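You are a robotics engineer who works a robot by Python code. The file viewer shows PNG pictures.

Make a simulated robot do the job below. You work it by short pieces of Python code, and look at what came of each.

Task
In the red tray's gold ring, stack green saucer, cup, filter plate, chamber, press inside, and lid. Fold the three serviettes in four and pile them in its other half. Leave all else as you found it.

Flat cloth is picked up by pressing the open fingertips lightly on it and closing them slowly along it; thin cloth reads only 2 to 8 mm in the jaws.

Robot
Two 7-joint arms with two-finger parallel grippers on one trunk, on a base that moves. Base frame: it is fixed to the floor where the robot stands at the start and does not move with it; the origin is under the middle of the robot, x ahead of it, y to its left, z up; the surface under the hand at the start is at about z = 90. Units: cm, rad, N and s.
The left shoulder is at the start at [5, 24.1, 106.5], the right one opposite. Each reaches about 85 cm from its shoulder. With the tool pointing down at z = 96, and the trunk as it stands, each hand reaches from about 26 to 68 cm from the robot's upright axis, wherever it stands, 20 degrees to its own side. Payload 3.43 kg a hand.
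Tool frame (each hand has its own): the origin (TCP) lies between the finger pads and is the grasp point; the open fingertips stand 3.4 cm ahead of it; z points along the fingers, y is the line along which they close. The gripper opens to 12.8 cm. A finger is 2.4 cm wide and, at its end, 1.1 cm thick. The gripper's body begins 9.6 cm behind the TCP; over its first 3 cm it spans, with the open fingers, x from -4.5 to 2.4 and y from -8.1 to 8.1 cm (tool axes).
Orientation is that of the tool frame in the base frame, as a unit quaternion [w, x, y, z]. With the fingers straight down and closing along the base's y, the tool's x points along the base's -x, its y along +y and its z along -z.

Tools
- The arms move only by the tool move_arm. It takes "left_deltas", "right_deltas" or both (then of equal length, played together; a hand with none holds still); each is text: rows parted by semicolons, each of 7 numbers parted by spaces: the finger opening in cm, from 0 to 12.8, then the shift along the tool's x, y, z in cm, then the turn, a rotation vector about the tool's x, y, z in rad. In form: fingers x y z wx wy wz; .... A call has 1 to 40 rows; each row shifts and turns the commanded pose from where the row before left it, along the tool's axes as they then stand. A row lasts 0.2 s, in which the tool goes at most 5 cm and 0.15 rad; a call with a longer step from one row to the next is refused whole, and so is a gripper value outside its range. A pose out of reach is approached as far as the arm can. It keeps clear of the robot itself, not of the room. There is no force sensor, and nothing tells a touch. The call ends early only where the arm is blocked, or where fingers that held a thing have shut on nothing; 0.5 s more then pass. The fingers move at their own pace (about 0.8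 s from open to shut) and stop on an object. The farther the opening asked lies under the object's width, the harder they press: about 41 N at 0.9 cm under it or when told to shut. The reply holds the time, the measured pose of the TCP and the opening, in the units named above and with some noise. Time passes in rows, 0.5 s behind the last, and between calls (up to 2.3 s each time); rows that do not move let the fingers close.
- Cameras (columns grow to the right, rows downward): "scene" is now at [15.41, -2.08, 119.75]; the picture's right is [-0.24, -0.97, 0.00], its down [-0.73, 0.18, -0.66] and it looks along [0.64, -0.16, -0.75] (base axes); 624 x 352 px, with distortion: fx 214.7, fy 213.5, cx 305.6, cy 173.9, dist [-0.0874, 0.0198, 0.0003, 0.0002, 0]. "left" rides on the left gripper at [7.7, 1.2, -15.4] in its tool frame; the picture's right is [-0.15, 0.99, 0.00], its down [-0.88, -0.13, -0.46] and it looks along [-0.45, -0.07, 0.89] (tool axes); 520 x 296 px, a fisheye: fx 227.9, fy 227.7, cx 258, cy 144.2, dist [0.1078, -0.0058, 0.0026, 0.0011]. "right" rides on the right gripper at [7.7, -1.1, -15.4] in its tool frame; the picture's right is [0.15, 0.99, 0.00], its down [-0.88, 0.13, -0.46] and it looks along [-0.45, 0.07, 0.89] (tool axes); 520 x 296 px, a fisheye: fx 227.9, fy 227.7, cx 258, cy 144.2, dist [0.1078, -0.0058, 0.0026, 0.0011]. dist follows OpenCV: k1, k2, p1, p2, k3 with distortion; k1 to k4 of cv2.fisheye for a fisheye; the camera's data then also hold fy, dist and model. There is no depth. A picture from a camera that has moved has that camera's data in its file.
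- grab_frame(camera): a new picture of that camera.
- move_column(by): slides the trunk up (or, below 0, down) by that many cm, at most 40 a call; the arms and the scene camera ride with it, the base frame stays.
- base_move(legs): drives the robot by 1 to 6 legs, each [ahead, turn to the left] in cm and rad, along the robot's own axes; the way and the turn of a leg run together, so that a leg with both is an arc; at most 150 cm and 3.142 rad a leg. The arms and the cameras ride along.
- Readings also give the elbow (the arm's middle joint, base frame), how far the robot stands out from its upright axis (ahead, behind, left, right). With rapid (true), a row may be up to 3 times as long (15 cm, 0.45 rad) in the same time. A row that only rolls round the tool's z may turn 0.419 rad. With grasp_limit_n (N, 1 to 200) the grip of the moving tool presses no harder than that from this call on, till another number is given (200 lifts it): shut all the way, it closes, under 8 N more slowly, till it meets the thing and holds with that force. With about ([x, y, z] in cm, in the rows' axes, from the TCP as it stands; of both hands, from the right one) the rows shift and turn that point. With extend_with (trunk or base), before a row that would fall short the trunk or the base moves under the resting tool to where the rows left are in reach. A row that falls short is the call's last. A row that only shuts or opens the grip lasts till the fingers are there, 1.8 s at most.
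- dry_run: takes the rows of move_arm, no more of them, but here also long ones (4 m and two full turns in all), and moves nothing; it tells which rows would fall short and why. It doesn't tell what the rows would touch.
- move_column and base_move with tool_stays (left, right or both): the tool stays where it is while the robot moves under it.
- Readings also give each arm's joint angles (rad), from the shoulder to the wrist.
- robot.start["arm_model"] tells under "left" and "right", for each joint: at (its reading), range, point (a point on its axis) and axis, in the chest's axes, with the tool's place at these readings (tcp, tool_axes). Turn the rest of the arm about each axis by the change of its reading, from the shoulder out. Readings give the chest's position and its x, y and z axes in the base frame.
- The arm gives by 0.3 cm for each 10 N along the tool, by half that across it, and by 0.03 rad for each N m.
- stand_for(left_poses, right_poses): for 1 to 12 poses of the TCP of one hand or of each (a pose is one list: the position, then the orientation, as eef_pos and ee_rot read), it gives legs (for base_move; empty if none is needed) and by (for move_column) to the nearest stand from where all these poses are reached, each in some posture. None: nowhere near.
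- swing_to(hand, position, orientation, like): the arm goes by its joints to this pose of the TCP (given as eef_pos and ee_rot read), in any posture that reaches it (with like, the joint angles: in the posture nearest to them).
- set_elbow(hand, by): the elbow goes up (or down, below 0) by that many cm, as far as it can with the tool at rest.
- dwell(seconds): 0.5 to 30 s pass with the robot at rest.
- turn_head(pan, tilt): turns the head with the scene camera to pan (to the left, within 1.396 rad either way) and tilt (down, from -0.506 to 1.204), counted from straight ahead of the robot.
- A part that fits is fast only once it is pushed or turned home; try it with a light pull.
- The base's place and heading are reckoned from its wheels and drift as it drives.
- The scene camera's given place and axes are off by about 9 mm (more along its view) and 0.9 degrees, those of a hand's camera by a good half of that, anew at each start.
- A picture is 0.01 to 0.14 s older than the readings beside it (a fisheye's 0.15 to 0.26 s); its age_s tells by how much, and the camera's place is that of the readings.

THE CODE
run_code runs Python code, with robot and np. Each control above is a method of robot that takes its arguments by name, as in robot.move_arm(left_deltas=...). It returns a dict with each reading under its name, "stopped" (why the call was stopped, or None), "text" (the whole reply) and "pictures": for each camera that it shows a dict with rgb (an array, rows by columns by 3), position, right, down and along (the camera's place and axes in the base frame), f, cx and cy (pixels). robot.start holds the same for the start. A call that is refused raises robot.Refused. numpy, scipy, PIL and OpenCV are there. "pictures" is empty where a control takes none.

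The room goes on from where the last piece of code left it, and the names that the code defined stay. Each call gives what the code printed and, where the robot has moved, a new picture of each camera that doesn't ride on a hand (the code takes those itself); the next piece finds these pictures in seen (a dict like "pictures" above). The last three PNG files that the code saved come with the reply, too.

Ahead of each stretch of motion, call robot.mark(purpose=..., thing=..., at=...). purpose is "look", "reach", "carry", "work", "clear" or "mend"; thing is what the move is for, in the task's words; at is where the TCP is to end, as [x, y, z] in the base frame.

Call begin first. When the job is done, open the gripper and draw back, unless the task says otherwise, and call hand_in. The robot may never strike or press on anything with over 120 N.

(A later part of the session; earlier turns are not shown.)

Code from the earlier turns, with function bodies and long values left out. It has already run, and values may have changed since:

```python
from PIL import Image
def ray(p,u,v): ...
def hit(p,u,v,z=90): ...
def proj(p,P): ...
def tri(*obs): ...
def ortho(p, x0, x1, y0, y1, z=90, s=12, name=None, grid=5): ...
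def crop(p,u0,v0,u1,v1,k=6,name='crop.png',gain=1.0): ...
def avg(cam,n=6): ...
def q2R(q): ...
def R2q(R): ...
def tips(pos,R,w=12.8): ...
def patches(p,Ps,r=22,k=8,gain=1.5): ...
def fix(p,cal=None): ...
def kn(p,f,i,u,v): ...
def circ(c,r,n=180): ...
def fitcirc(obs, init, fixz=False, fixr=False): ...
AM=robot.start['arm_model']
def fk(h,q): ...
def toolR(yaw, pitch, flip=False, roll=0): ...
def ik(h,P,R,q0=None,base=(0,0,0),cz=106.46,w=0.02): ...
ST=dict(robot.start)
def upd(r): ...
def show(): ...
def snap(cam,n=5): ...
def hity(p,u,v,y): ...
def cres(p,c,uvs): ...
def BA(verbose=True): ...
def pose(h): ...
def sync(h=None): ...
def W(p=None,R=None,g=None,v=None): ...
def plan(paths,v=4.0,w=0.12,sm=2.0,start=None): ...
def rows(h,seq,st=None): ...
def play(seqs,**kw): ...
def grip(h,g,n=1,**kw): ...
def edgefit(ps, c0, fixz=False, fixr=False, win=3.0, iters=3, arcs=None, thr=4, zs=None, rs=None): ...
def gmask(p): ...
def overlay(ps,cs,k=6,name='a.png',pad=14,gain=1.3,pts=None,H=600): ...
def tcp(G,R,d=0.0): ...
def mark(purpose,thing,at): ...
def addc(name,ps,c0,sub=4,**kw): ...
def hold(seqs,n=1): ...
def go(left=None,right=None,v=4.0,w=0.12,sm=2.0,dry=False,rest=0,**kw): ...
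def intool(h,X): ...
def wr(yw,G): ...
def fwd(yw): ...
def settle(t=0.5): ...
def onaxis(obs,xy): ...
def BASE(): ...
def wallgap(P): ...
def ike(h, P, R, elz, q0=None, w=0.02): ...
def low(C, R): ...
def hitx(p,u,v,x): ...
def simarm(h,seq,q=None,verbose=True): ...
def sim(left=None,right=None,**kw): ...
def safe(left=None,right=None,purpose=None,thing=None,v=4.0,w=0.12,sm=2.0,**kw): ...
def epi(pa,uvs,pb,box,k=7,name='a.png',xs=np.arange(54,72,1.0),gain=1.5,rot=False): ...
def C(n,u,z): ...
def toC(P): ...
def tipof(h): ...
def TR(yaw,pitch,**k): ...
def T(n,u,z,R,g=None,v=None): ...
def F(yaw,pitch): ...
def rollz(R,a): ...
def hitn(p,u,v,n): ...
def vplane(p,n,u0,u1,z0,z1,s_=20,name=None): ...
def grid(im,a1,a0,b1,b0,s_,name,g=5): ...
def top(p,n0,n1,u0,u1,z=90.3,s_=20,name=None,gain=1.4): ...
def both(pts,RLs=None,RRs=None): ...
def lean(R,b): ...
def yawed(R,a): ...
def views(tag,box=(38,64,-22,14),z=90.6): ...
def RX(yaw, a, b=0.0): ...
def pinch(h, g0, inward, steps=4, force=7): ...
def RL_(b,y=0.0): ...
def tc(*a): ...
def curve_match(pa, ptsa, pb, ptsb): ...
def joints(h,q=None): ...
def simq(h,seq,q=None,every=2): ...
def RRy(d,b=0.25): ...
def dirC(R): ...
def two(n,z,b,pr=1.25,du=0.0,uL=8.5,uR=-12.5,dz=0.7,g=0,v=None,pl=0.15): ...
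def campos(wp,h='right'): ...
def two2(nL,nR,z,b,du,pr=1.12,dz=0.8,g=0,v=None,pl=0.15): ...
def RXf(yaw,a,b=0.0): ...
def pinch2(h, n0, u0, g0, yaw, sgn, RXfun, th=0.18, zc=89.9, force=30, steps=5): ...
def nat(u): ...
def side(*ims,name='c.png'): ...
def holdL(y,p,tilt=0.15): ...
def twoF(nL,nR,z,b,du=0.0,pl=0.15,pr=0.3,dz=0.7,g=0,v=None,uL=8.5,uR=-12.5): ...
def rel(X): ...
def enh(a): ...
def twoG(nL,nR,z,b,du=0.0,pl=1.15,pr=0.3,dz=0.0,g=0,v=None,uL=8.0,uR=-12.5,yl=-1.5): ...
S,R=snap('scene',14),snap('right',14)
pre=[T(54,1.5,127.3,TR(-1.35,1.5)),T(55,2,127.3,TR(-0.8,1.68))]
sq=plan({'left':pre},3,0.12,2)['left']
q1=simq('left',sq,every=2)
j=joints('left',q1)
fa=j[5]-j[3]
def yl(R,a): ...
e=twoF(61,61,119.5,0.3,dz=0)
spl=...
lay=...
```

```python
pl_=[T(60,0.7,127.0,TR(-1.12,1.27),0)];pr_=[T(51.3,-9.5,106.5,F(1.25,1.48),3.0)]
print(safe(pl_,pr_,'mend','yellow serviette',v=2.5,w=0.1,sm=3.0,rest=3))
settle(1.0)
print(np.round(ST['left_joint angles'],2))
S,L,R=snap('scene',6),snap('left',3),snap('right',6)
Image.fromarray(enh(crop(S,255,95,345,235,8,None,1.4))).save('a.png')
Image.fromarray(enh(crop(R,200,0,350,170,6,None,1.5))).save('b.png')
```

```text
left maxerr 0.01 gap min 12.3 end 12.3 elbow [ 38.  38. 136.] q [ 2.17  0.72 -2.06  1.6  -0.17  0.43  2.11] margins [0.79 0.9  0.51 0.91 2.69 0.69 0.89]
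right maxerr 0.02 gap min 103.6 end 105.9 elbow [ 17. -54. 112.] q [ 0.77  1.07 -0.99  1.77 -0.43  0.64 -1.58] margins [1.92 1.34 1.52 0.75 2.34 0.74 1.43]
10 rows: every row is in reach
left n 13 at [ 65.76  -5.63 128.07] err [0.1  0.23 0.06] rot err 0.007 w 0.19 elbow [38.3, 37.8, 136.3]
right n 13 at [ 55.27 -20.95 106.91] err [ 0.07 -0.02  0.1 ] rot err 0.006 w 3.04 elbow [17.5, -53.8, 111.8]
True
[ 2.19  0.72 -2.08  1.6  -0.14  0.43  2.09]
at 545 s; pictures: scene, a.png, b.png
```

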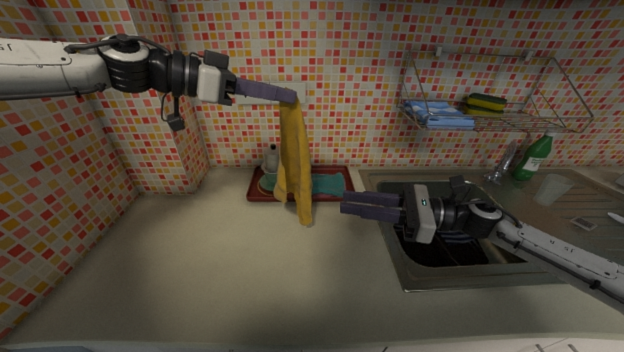

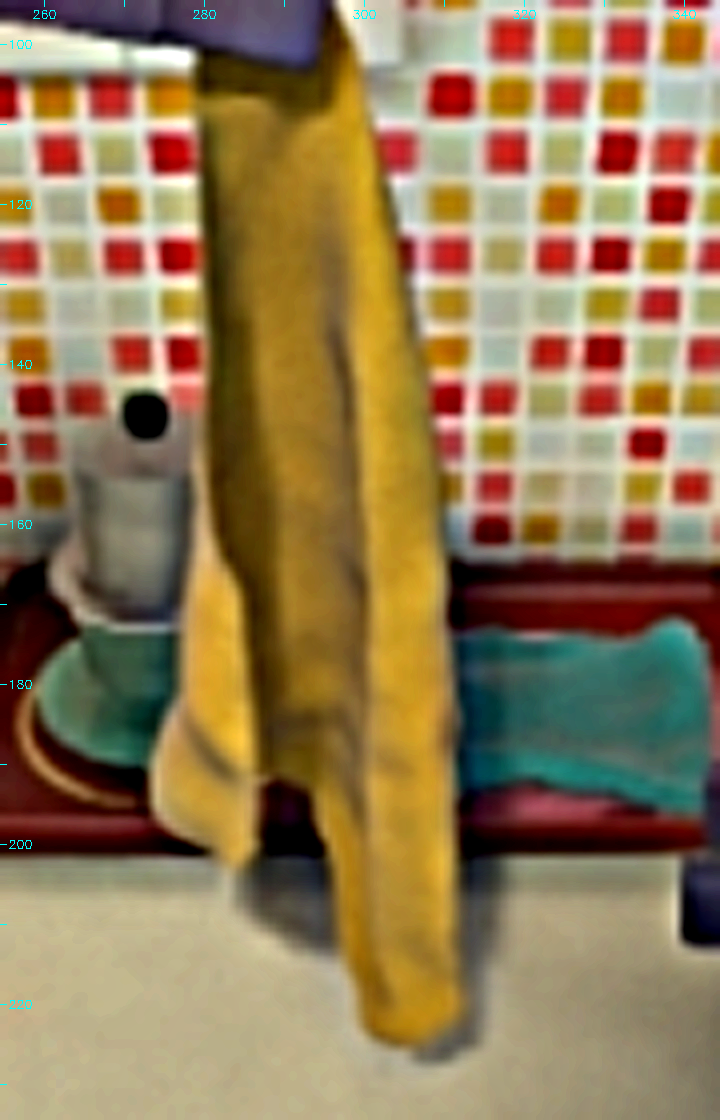

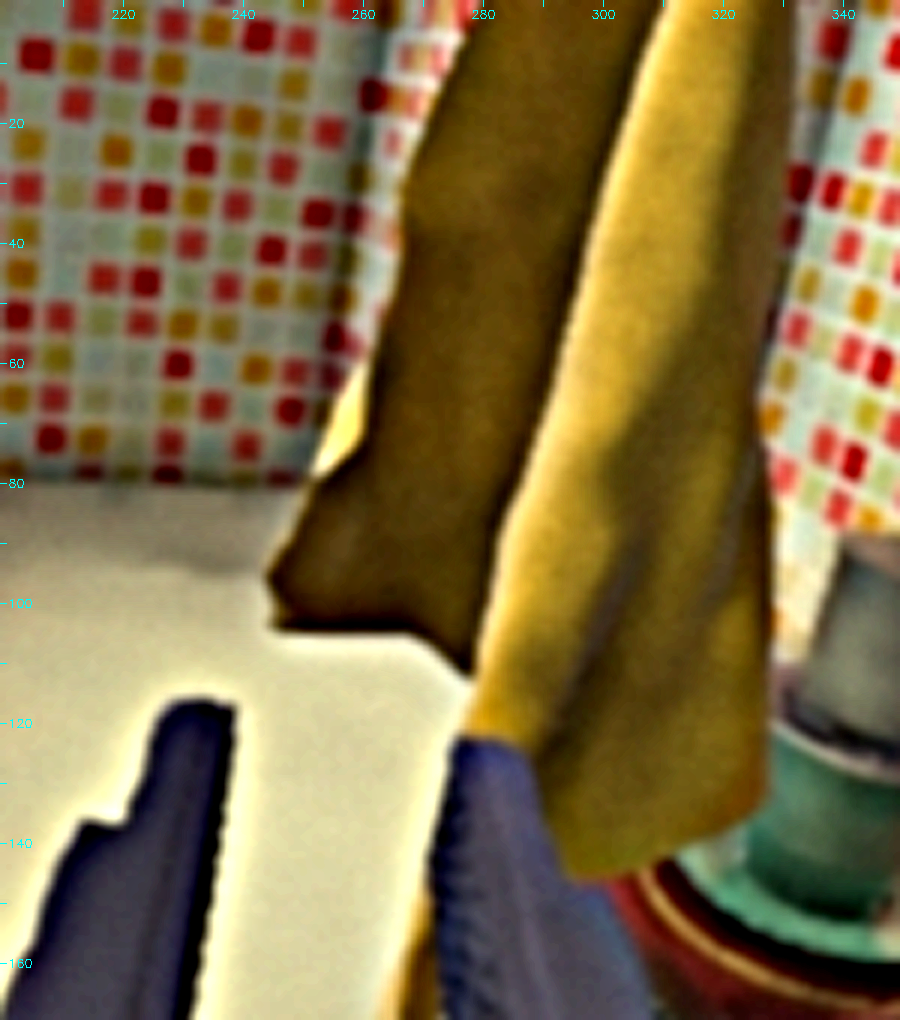

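```python
X,res=tri((S,284,203),(R,245,104));E=toC(X);print('E',E.round(1),res)
print('top edge');curve_match(R,[(244,96),(248,86),(251,80),(260,73),(263,52),(267,35),(272,15)],S,[(284,203),(286.5,199),(287,192),(286,180),(284.5,168),(281,160),(280.5,140)])
print('bottom edge');curve_match(R,[(250,104),(256,104.5),(262,104.5)],S,[(284,203),(280,200),(276,198),(273.5,193),(274,188)])
print('bottom edge back');curve_match(R,[(268,105),(278,112)],S,[(275,190),(287,191),(294,193),(296,200)])
print('lobe');curve_match(R,[(290,70),(283,92),(279,115)],S,[(300,160),(300,200),(301,220)])
side(enh(crop(S,266,155,300,210,18,None,1.3)),enh(crop(R,232,50,290,120,14,None,2.0)),name='a.png')
```

```text
E [ 54.    3.6 103.6] [0.05, 0.05]
top edge
(244, 96) [ 53.5   2.9 105.1] 0.0 [286. 199.]
(248, 86) [ 53.9   2.7 106.7] 0.01 [287. 193.]
(251, 80) [ 54.2   2.7 107.5] 0.0 [287. 190.]
(260, 73) [ 55.3   2.9 108.5] 0.0 [286. 183.]
(263, 52) [ 55.3   3.  111.4] 0.02 [285. 173.]
(267, 35) [ 55.7   3.4 113.6] 0.0 [283. 164.]
(272, 15) [ 56.    3.7 116.2] 0.0 [281. 152.]
bottom edge
(250, 104) [ 55.1   4.4 103.3] 0.0 [281. 201.]
(256, 104.5) [ 56.4   5.4 102.7] 0.0 [277. 199.]
(262, 104.5) [ 57.7   6.1 102.4] 0.01 [275. 196.]
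bottom edge back
(268, 105) [ 56.8   1.5 104.4] 0.0 [293. 193.]
(278, 112) [ 59.    2.5 102.9] 0.0 [289. 192.]
lobe
(290, 70) [ 58.   -0.3 110.1] 0.04 [300. 171.]
(283, 92) [ 57.7  -0.3 107. ] 0.06 [300. 182.]
(279, 115) [ 57.9  -0.2 103.7] 0.02 [300. 192.]
at 545 s; pictures: a.png
```

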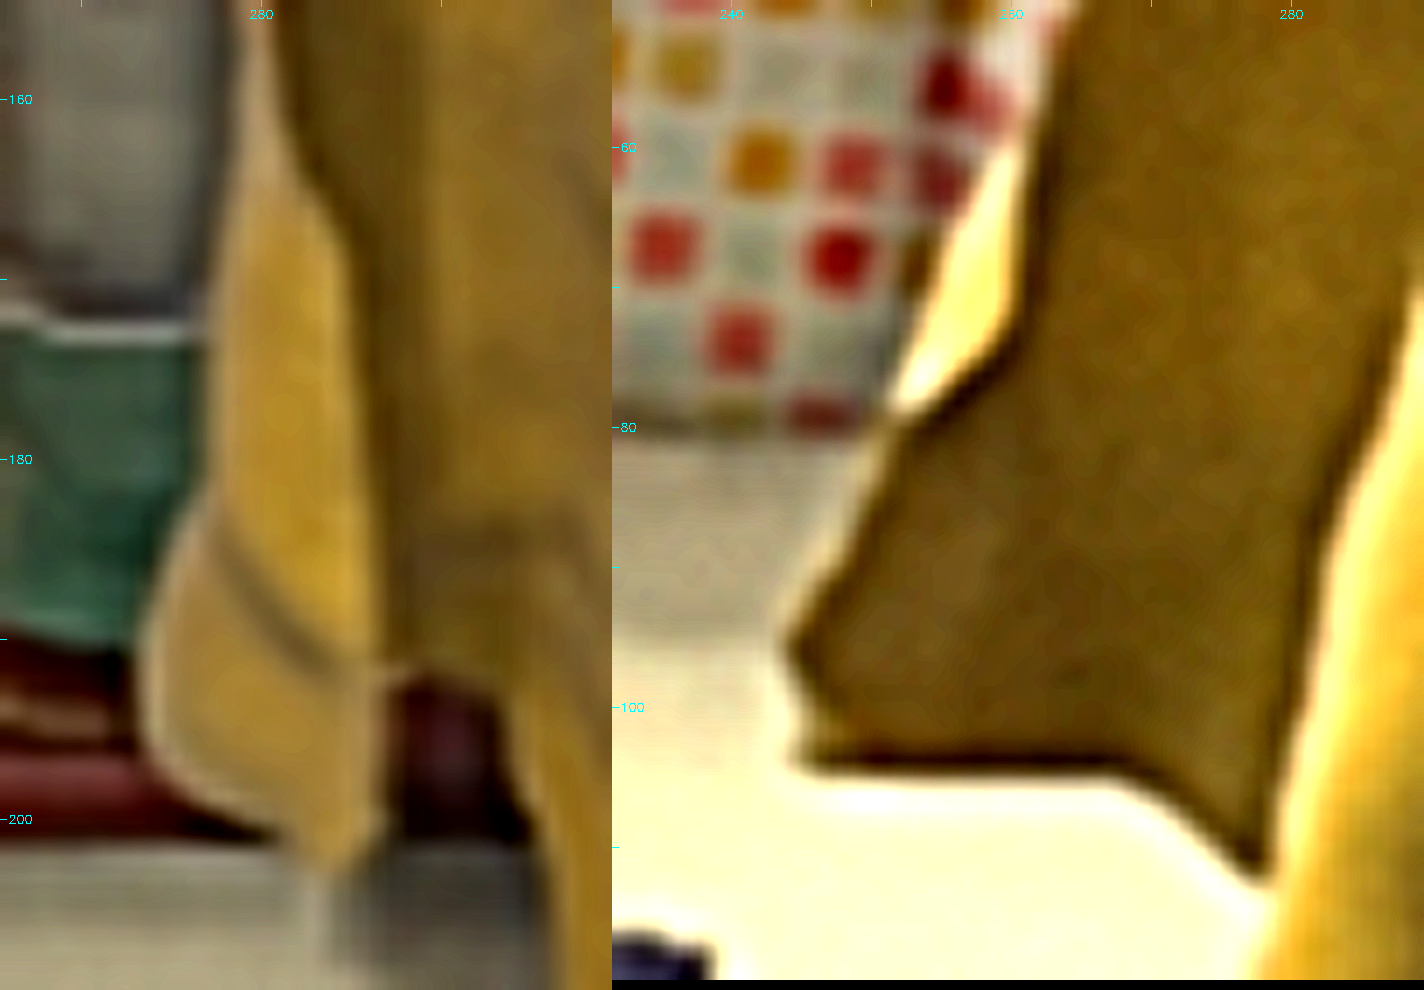

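```python
Rg=F(0.78,1.45);d=dirC(Rg);Gt=np.array([55.3,4.6,105.1]);pre=Gt-d*6.3
pa=[T(*pre,Rg,3.0)]
simq('right',plan({'right':pa+[T(*Gt,Rg)]},3,0.12,1.5)['right'],every=3)
ok=safe(None,pa,'reach','yellow serviette',v=3,w=0.12,sm=1.5,rest=1);print(ok)
if ok:
    S,R=snap('scene',6),snap('right',8)
    crop(S,255,150,345,235,10,'a.png',1.4);Image.fromarray(enh(crop(R,205,30,325,160,8,None,1.7))).save('b.png')
    print(proj(R,[C(54,3.6,103.6),C(53.5,2.9,105.1),C(56.4,5.4,102.7),C(55.3,2.9,108.5)]).round(0))
```

```text
0 [ 0.75  1.07 -0.99  1.82 -0.46  0.56 -1.55] el [ 17. -51. 112.] clear 19.0 err 0.0
3 [ 1.09  1.01 -1.53  2.16 -0.55 -0.29 -1.4 ] el [ 21. -49. 115.] clear 19.1 err 0.0
6 [ 1.18  0.74 -1.63  2.05 -0.41 -0.57 -1.49] el [ 27. -43. 114.] clear 18.5 err 0.0
7 [ 1.19  0.71 -1.63  2.02 -0.41 -0.57 -1.49] el [ 28. -43. 114.] clear 18.4 err 0.0
right maxerr 0.03 gap min 102.7 end 102.7 elbow [ 25. -52. 114.] q [ 1.15  0.9  -1.64  2.22 -0.45 -0.58 -1.49] margins [1.82 1.3  0.93 0.29 2.27 1.43 1.45]
6 rows: every row is in reach
right n 7 at [ 54.82 -10.23 106.41] err [-0.03  0.02  0.14] rot err 0.003 w 3.04 elbow [24.4, -51.6, 114.1]
True
[[253. 129.]
 [256. 121.]
 [256. 124.]
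 [274.  88.]]
at 547 s; pictures: scene, a.png, b.png
```

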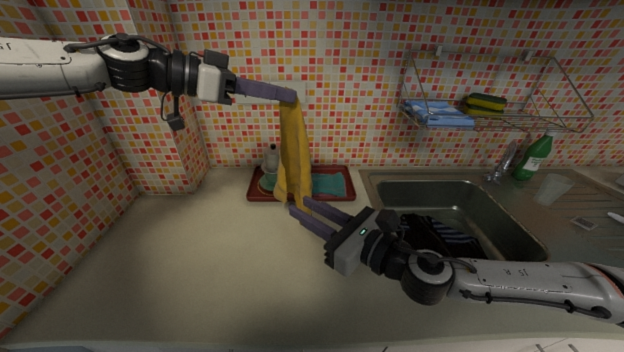

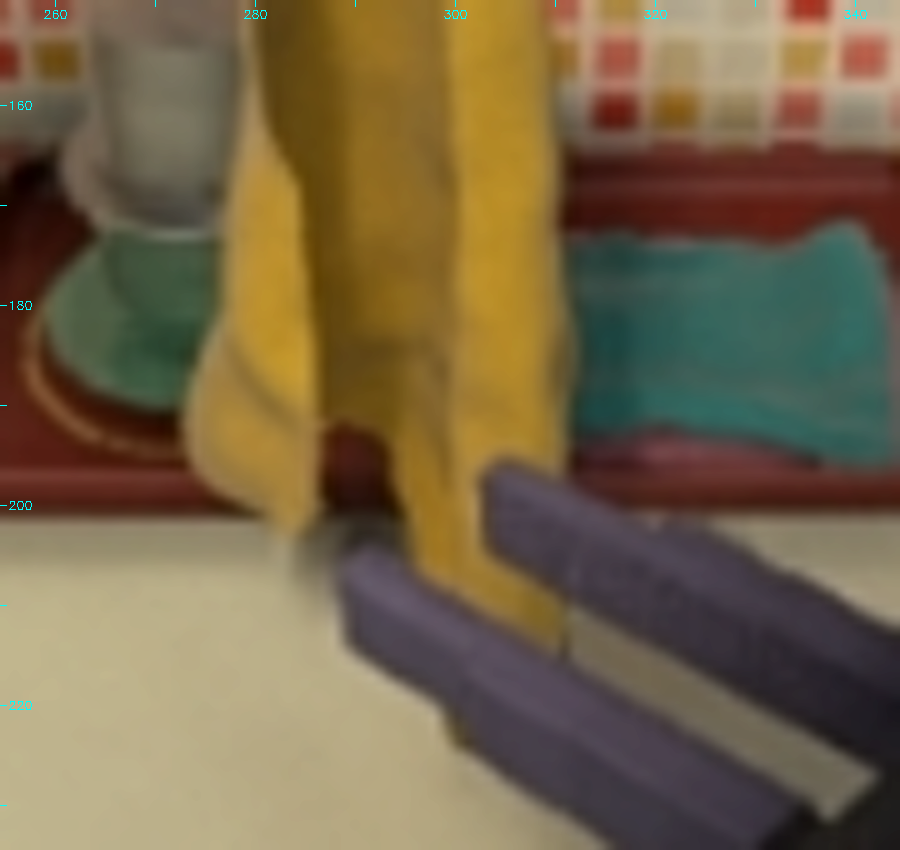

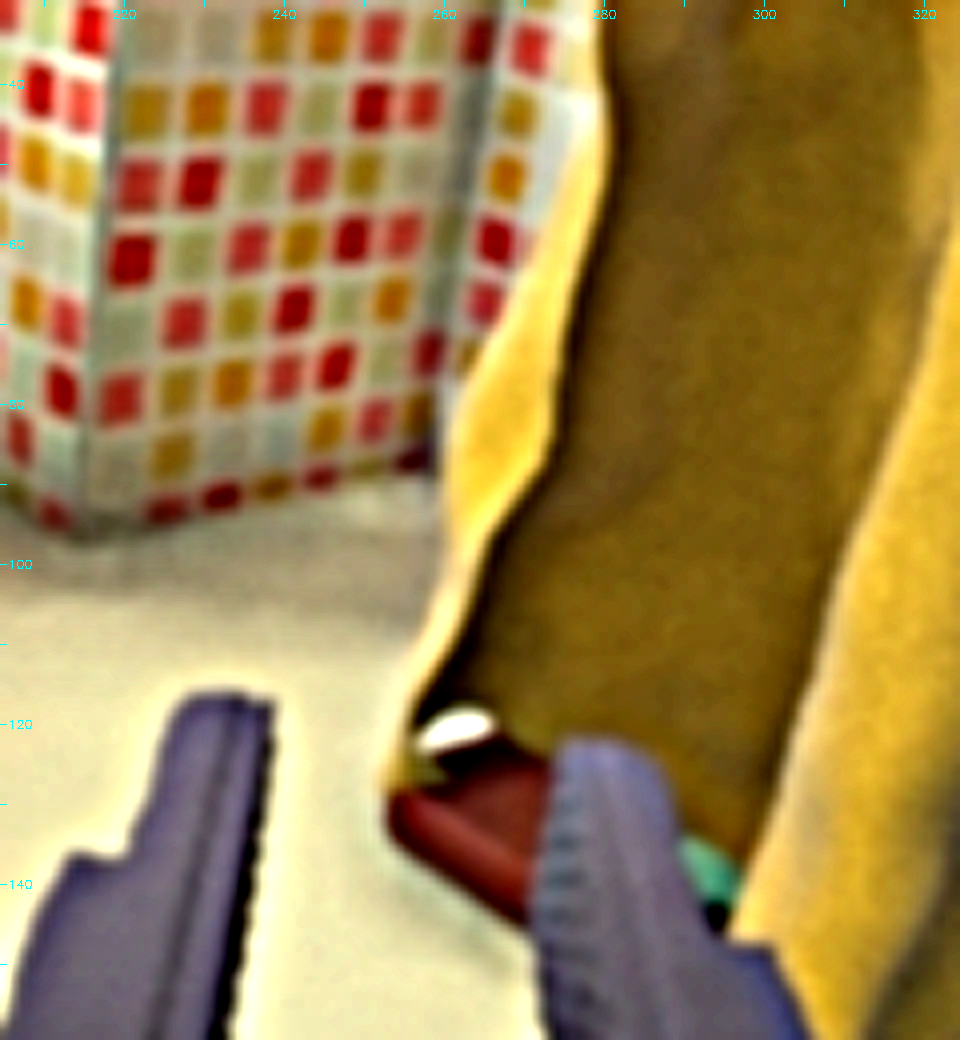

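```python
Gt=np.array([55.6,4.8,104.9])
mark('reach','yellow serviette',tcp(C(*Gt),Rg))
go(right=[T(*Gt,Rg,2.7,2.2)],sm=1.5,rest=0)
grip('right',0,2,grasp_limit_n=25)
S,R=snap('scene',6),snap('right',6)
crop(S,255,150,345,235,10,'a.png',1.4);Image.fromarray(enh(crop(R,205,30,325,160,8,None,1.7))).save('b.png')
e=twoF(61,61,119.5,0.3,dz=0)
pl_=[T(62,1,126.0,TR(-0.75,1.3)),T(63,2.8,125,TR(-0.1,1.15)),T(62.5,5.8,122.8,lean(TR(0.7,0.5),0.15)),e[0]]
pr_=[T(55.8,1.5,106,F(0.95,1.4)),T(57,-3.5,108.8,F(1.2,1.2)),T(59,-9,114,lean(F(1.42,0.72),0.12)),e[1]]
sq=plan({'left':pl_,'right':pr_},3.5,0.13,2.0)
print([round(float(np.linalg.norm((a[0]+3.4*a[1][:,2])-(b[0]+3.4*b[1][:,2]))),1) for a,b in zip(sq['left'],sq['right'])],np.linalg.norm(tipof('left')-tipof('right')))
print([round(float(np.linalg.norm(campos({'p':a[0],'R':a[1]},'left')-campos({'p':b[0],'R':b[1]},'right'))),1) for a,b in zip(sq['left'],sq['right'])])
for h in sq: simq(h,sq[h],every=4)
print(sim(pl_,pr_,v=3.5,w=0.13,sm=2.0));r=go(pl_,pr_,3.5,0.13,2.0,dry=True)
```

```text
right n 5 at [ 60.17  -6.29 105.36] err [0.   0.03 0.05] rot err 0.003 w 2.74 elbow [29.1, -47.39, 112.9]
right n 2 at [ 60.18  -6.29 105.37] err [0.01 0.03 0.06] rot err 0.003 w 0.19 elbow [29.1, -47.39, 112.9]
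[22.7, 22.2, 21.5, 20.8, 20.2, 19.6, 19.1, 18.7, 18.4, 18.0, 17.6, 17.3, 17.1, 17.1, 17.2, 17.4, 17.6, 17.7, 18.0, 18.3, 18.7, 19.1, 19.7, 20.3, 20.8, 21.0] 22.890579288977385
[28.8, 28.5, 28.1, 27.6, 27.0, 26.2, 25.5, 24.8, 24.0, 22.8, 21.3, 19.8, 18.2, 16.6, 14.8, 13.1, 11.6, 10.4, 9.4, 8.5, 7.9, 7.6, 7.7, 8.1, 8.6, 8.9]
0 [ 2.21  0.71 -2.1   1.63 -0.14  0.37  2.12] el [ 25.  43. 137.] clear 44.8 err 0.0
4 [ 2.44  0.54 -2.31  1.9   0.56 -0.33  1.79] el [ 24.  39. 143.] clear 43.8 err 0.0
8 [ 2.61  0.15 -2.36  1.83  1.14 -0.73  1.86] el [ 22.  27. 149.] clear 46.1 err 0.0
12 [ 2.54 -0.01 -2.29  1.45  1.75 -1.05  1.65] el [ 24.  22. 148.] clear 50.9 err 0.0
16 [ 2.36 -0.13 -2.26  0.96  2.06 -1.42  1.61] el [ 27.  19. 144.] clear 53.7 err 0.0
20 [ 2.33  0.01 -2.23  0.96  2.21 -1.4   1.91] el [ 28.  23. 143.] clear 53.3 err 0.0
24 [ 2.33  0.21 -2.22  1.09  2.34 -1.26  2.23] el [ 28.  29. 143.] clear 53.1 err 0.0
25 [ 2.33  0.22 -2.22  1.11  2.34 -1.25  2.25] el [ 28.  29. 143.] clear 53.0 err 0.0
0 [ 1.17  0.71 -1.6   2.   -0.38 -0.52 -1.52] el [ 28. -43. 113.] clear 18.4 err 0.0
4 [ 1.41  0.87 -1.72  1.91 -0.25 -0.07 -1.51] el [ 26. -47. 119.] clear 22.3 err 0.0
8 [ 1.79  0.86 -2.    1.72 -0.2   0.36 -1.39] el [ 26. -46. 127.] clear 28.5 err 0.0
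12 [ 2.07  0.73 -2.2   1.55 -0.31  0.65 -1.23] el [ 27. -44. 133.] clear 36.9 err 0.0
16 [ 2.21  0.58 -2.27  1.34 -0.4   0.94 -1.18] el [ 27. -40. 138.] clear 44.5 err 0.0
20 [ 2.32  0.47 -2.33  1.28 -0.49  1.03 -1.12] el [ 27. -37. 141.] clear 49.7 err 0.0
24 [ 2.4   0.36 -2.38  1.21 -0.57  1.11 -1.1 ] el [ 26. -34. 144.] clear 53.6 err 0.0
25 [ 2.4   0.36 -2.38  1.2  -0.58  1.12 -1.1 ] el [ 26. -34. 144.] clear 53.8 err 0.0
left maxerr 0.01 gap min 12.4 end 26.1 elbow [ 39.  24. 143.] q [ 2.33  0.22 -2.22  1.11  2.34 -1.25  2.25] margins [0.35 0.27 0.16 0.6  0.52 0.58 0.64]
right maxerr 0.03 gap min 89.1 end 89.1 elbow [ 28. -38. 144.] q [ 2.4   0.36 -2.38  1.2  -0.58  1.12 -1.1 ] margins [0.56 0.76 0.18 0.51 2.28 0.89 1.49]
True
26 rows: every row is in reach
at 550 s; pictures: scene, a.png, b.png
```

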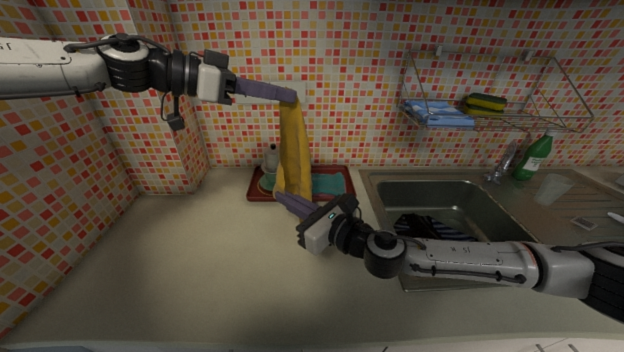

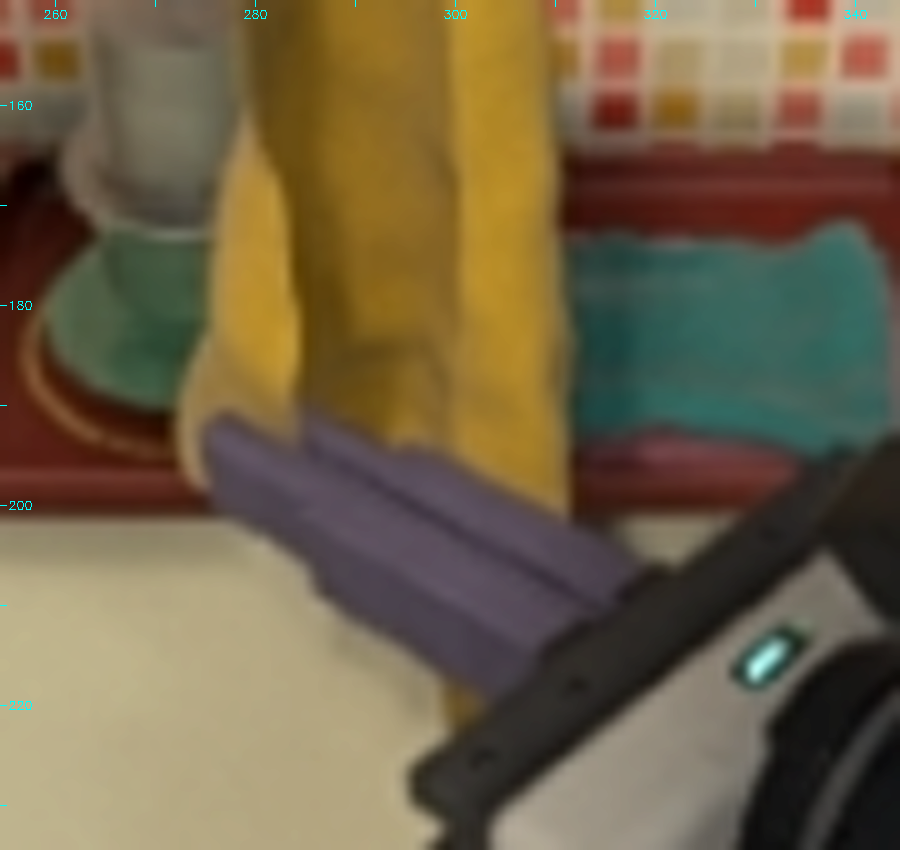

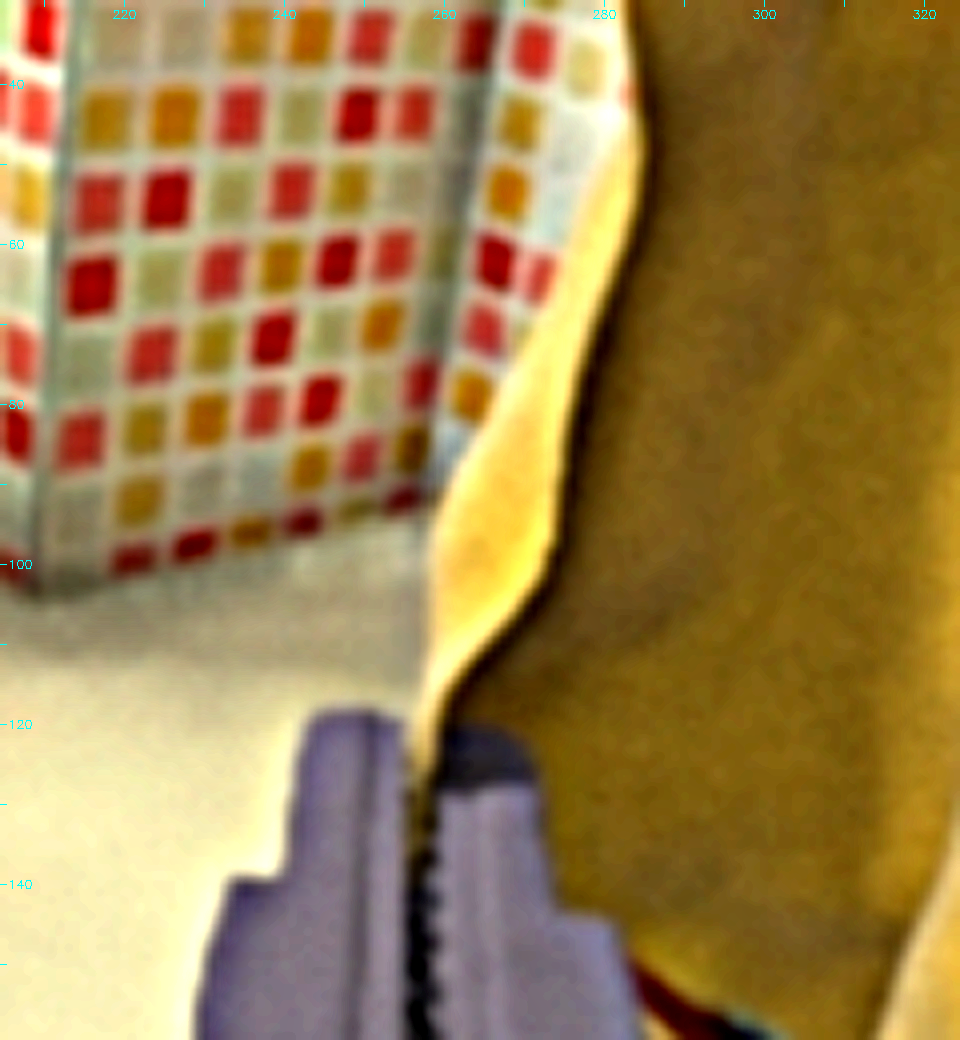

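```python
pr_=[T(55.8,1.0,106,F(0.95,1.4)),T(57,-4.8,108.8,F(1.2,1.2)),T(59,-10.8,114,lean(F(1.42,0.75),0.12)),e[1]]
print(safe(pl_,pr_,'work','yellow serviette',v=3.5,w=0.13,sm=2.0,rest=3))
print(np.round(ST['left_joint angles'],2),np.round(ST['right_joint angles'],2))
settle(0.5)
S,L,R=snap('scene',5),snap('left',3),snap('right',3)
crop(S,225,95,400,250,7,'a.png',1.4)
side(crop(L,200,0,340,150,6,None,1.2),crop(R,180,0,320,160,6,None,1.2),name='b.png')
```

```text
left maxerr 0.01 gap min 12.4 end 26.1 elbow [ 39.  24. 143.] q [ 2.33  0.22 -2.22  1.11  2.34 -1.25  2.25] margins [0.35 0.27 0.16 0.6  0.52 0.58 0.64]
right maxerr 0.02 gap min 89.6 end 89.6 elbow [ 29. -39. 143.] q [ 2.38  0.37 -2.34  1.2  -0.63  1.13 -1.08] margins [0.58 0.78 0.23 0.51 2.24 0.87 1.49]
26 rows: every row is in reach
left n 29 at [ 67.89  -0.55 122.76] err [0.12 0.16 0.06] rot err 0.009 w 0.19 elbow [40.2, 24.9, 141.3]
right n 29 at [ 64.78 -22.93 122.71] err [0.01 0.09 0.12] rot err 0.002 w 0.19 elbow [29.2, -40.4, 141.6]
True
[ 2.25  0.27 -2.06  1.1   2.19 -1.32  2.3 ] [ 2.31  0.42 -2.18  1.2  -0.78  1.19 -1.  ]
at 556 s; pictures: scene, a.png, b.png
```

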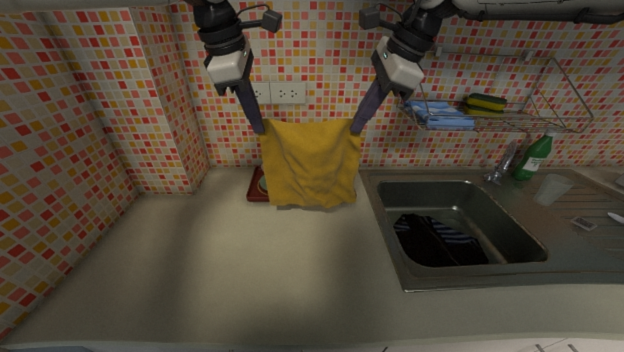

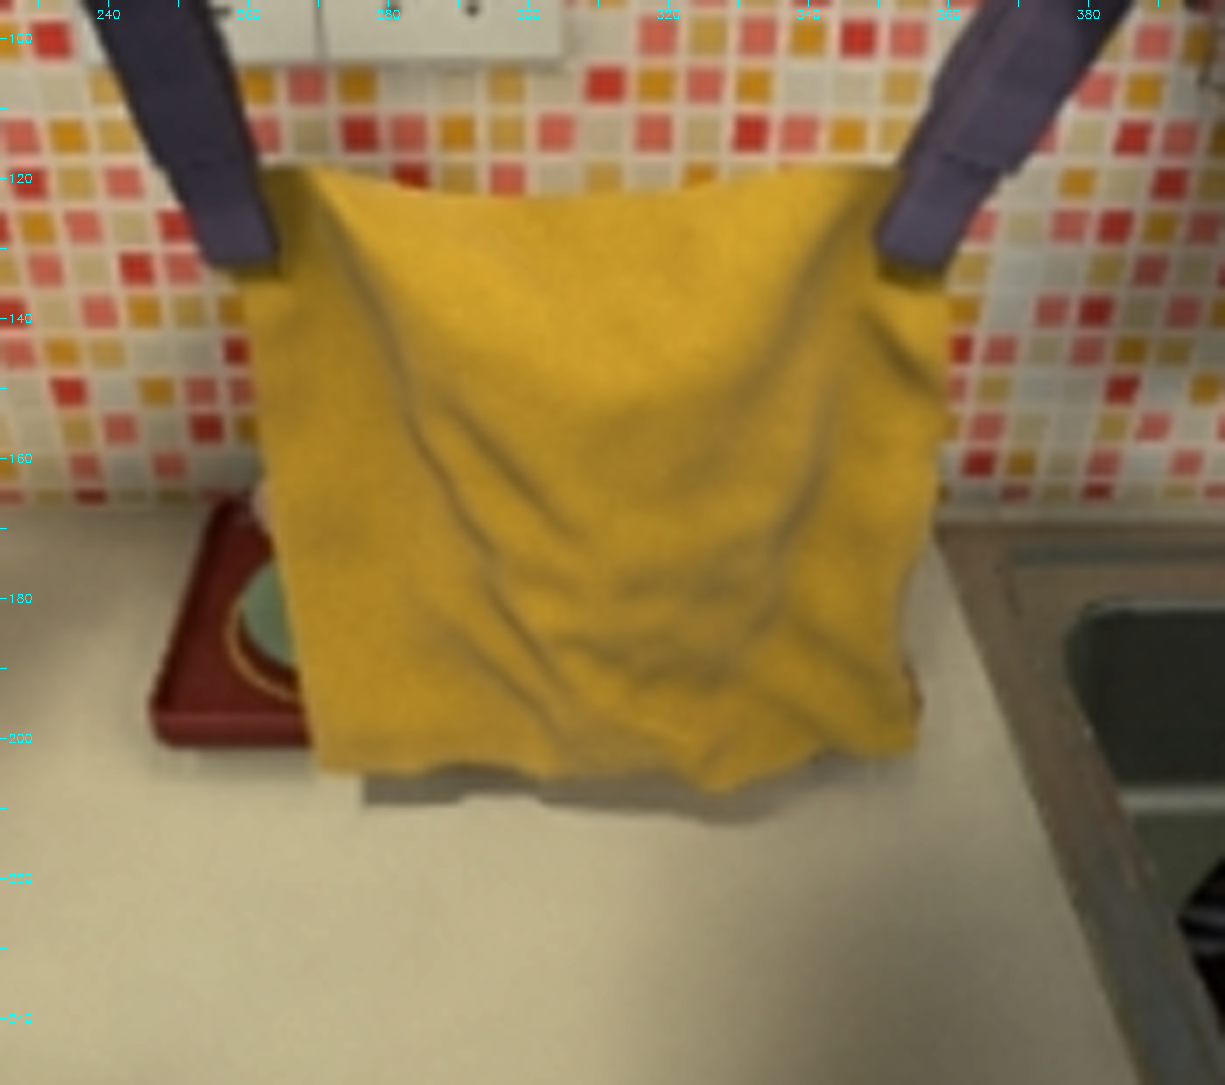

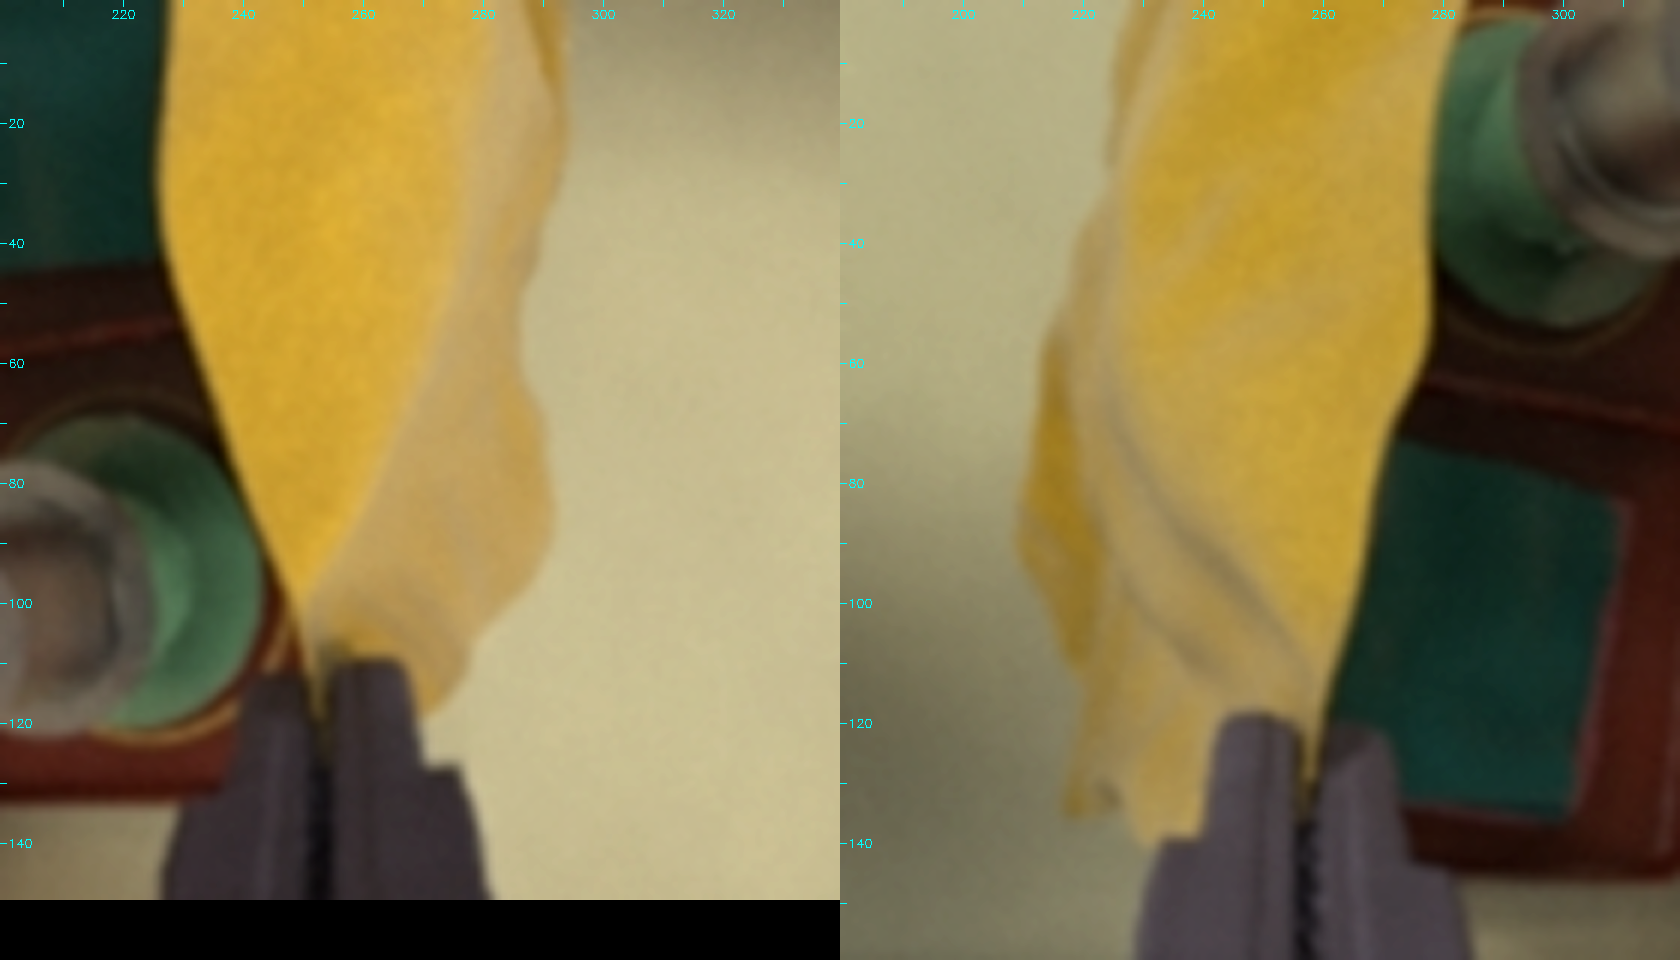

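```python
kw=dict(uL=9.2,uR=-13.2)
ws=[twoF(62,62,116,0.3,-3.8,dz=-0.4,**kw),twoF(59.5,59.5,112.4,0.3,-4.2,dz=-0.4,**kw),twoF(49.5,49.5,104,0.2,-4.6,dz=-0.2,**kw),twoF(37.5,37.5,95.6,0.1,-4.9,dz=0.0,**kw)]
pl_=[w_[0] for w_ in ws];pr_=[w_[1] for w_ in ws]
pl_[-1]=T(37.5,4.3,95.6,lean(F(-1.62,0.15),0.1),0)
sq=plan({'left':pl_,'right':pr_},2.6,0.12,2.0)
for h in sq: simq(h,sq[h],every=8)
ok=safe(pl_,pr_,'work','yellow serviette',v=2.6,w=0.12,sm=2.0,rest=1);print(ok)
if ok:
    upd(robot.turn_head(pan=0,tilt=0.88))
    S,L,R=views('y',(30,66,-26,12))
```

```text
0 [ 2.25  0.26 -2.06  1.11  2.19 -1.31  2.31] el [ 29.  30. 141.] clear 51.3 err 0.0
8 [ 2.24  0.32 -2.17  1.64  2.08 -1.    2.68] el [ 29.  32. 141.] clear 42.2 err 0.0
16 [ 2.3   0.23 -2.36  2.1   1.98 -0.64  2.95] el [ 29.  30. 142.] clear 32.2 err 0.0
0 [ 2.31  0.44 -2.19  1.21 -0.79  1.18 -1.01] el [ 27. -36. 141.] clear 51.4 err 0.0
8 [ 2.35  0.73 -2.38  1.78 -0.97  0.9  -0.86] el [ 23. -44. 139.] clear 41.1 err 0.0
16 [ 2.33  0.95 -2.52  2.26 -1.35  0.77 -0.5 ] el [ 20. -49. 135.] clear 31.2 err 0.0
left maxerr 0.01 gap min 22.6 end 25.7 elbow [ 40.  24. 142.] q [ 2.3   0.23 -2.36  2.1   1.98 -0.64  2.95] margins [0.67 0.62 0.2  0.42 0.68 0.7  0.05]
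right maxerr 0.01 gap min 91.4 end 104.1 elbow [ 20. -52. 135.] q [ 2.33  0.95 -2.52  2.26 -1.35  0.77 -0.5 ] margins [0.57 0.84 0.04 0.25 1.51 0.83 1.94]
17 rows: every row is in reach
left n 18 at [44.64 -1.86 99.02] err [ 0.02 -0.04  0.07] rot err 0.012 w 0.19 elbow [40.7, 26.0, 140.3]
right n 18 at [ 41.37 -25.63  98.85] err [ 0.01 -0.12  0.02] rot err 0.003 w 0.19 elbow [19.5, -54.8, 128.9]
True
at 562 s; pictures: scene, a.png, b.png, c.png
```

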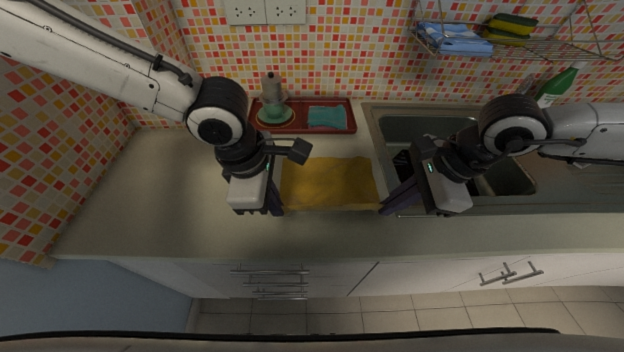

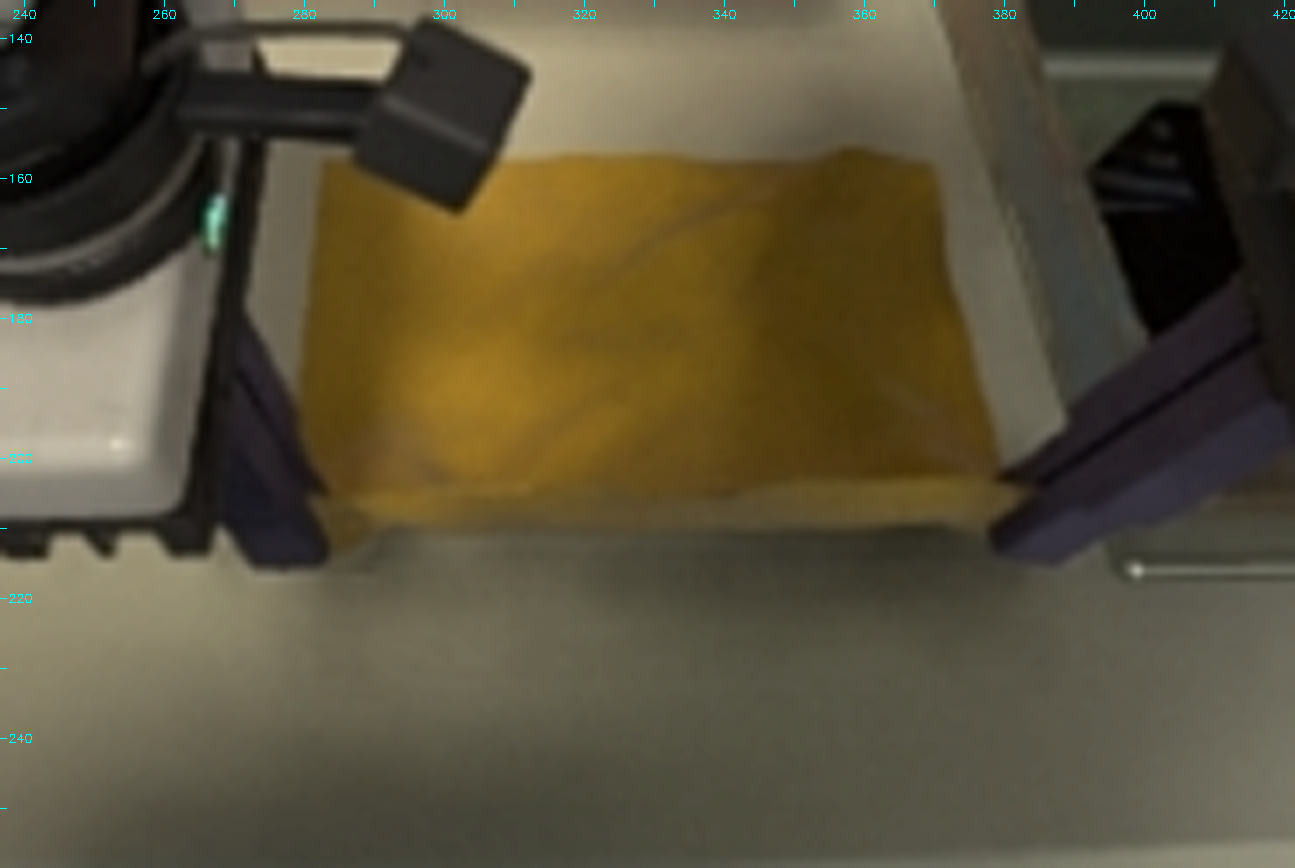

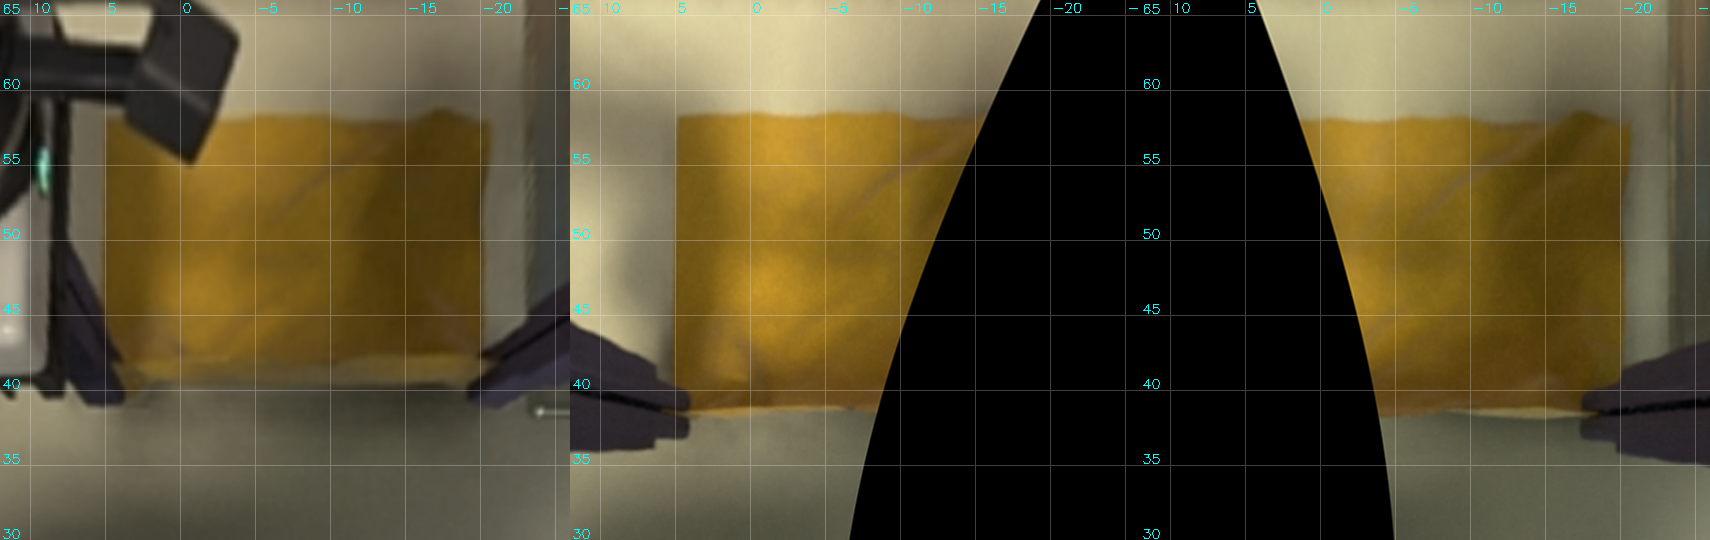

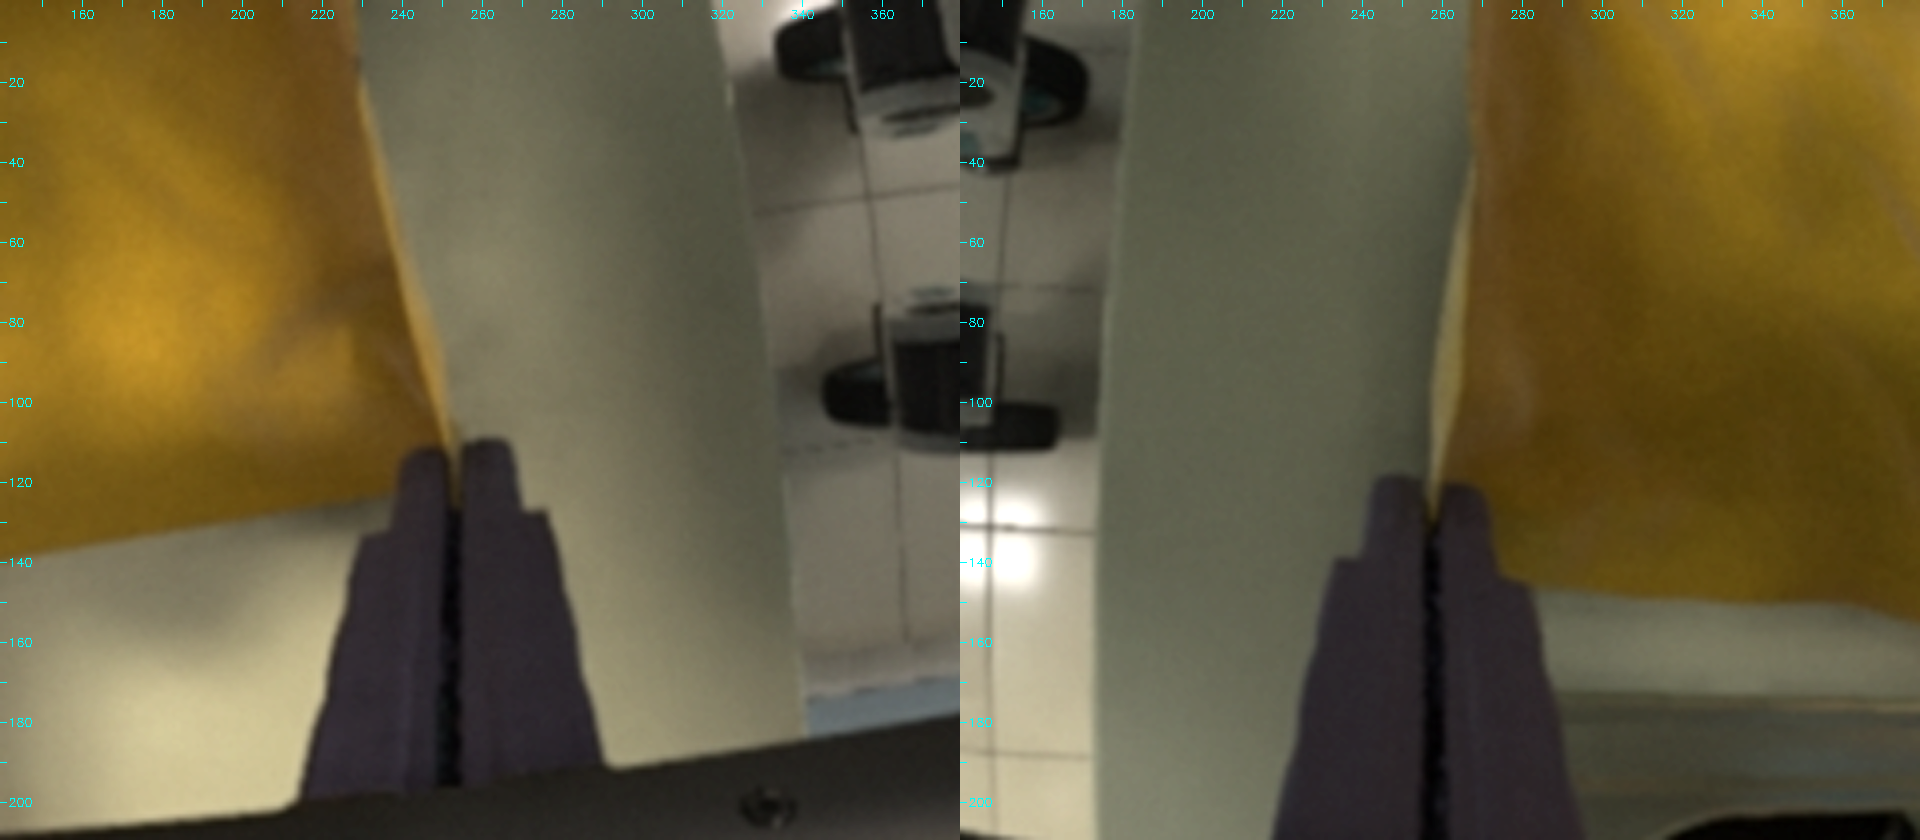

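```python
ws=[twoF(44,43.8,99.0,0.0,-5.0,dz=0.0,**kw),twoF(50.7,50.4,97.2,-0.12,-5.2,dz=0,**kw),twoF(54.0,53.6,92.3,-0.25,-5.3,dz=0,**kw)]
pl_=[w_[0] for w_ in ws];pr_=[w_[1] for w_ in ws]
ok=safe(pl_,pr_,'work','yellow serviette',v=2.4,w=0.12,sm=2.0,rest=1);print(ok)
if ok: S,L,R=views('y',(38,66,-26,12))
```

```text
left maxerr 0.00 gap min 23.2 end 31.8 elbow [ 46.  17. 126.] q [ 1.7   0.04 -2.14  0.78  2.35 -1.4   2.21] margins [0.73 0.44 0.27 0.44 0.51 0.61 0.04]
right maxerr 0.00 gap min 93.2 end 93.2 elbow [ 35. -43. 125.] q [ 1.68  0.51 -2.01  1.04 -0.9   1.38 -1.11] margins [0.94 0.91 0.42 0.28 1.42 0.63 1.89]
11 rows: every row is in reach
left n 12 at [62.08 -4.57 95.7 ] err [0.06 0.   0.14] rot err 0.006 w 0.19 elbow [46.1, 17.6, 125.2]
right n 12 at [ 58.39 -28.2   95.59] err [0.01 0.01 0.13] rot err 0.002 w 0.19 elbow [34.5, -43.4, 125.0]
True
at 564 s; pictures: scene, a.png, b.png, c.png
```

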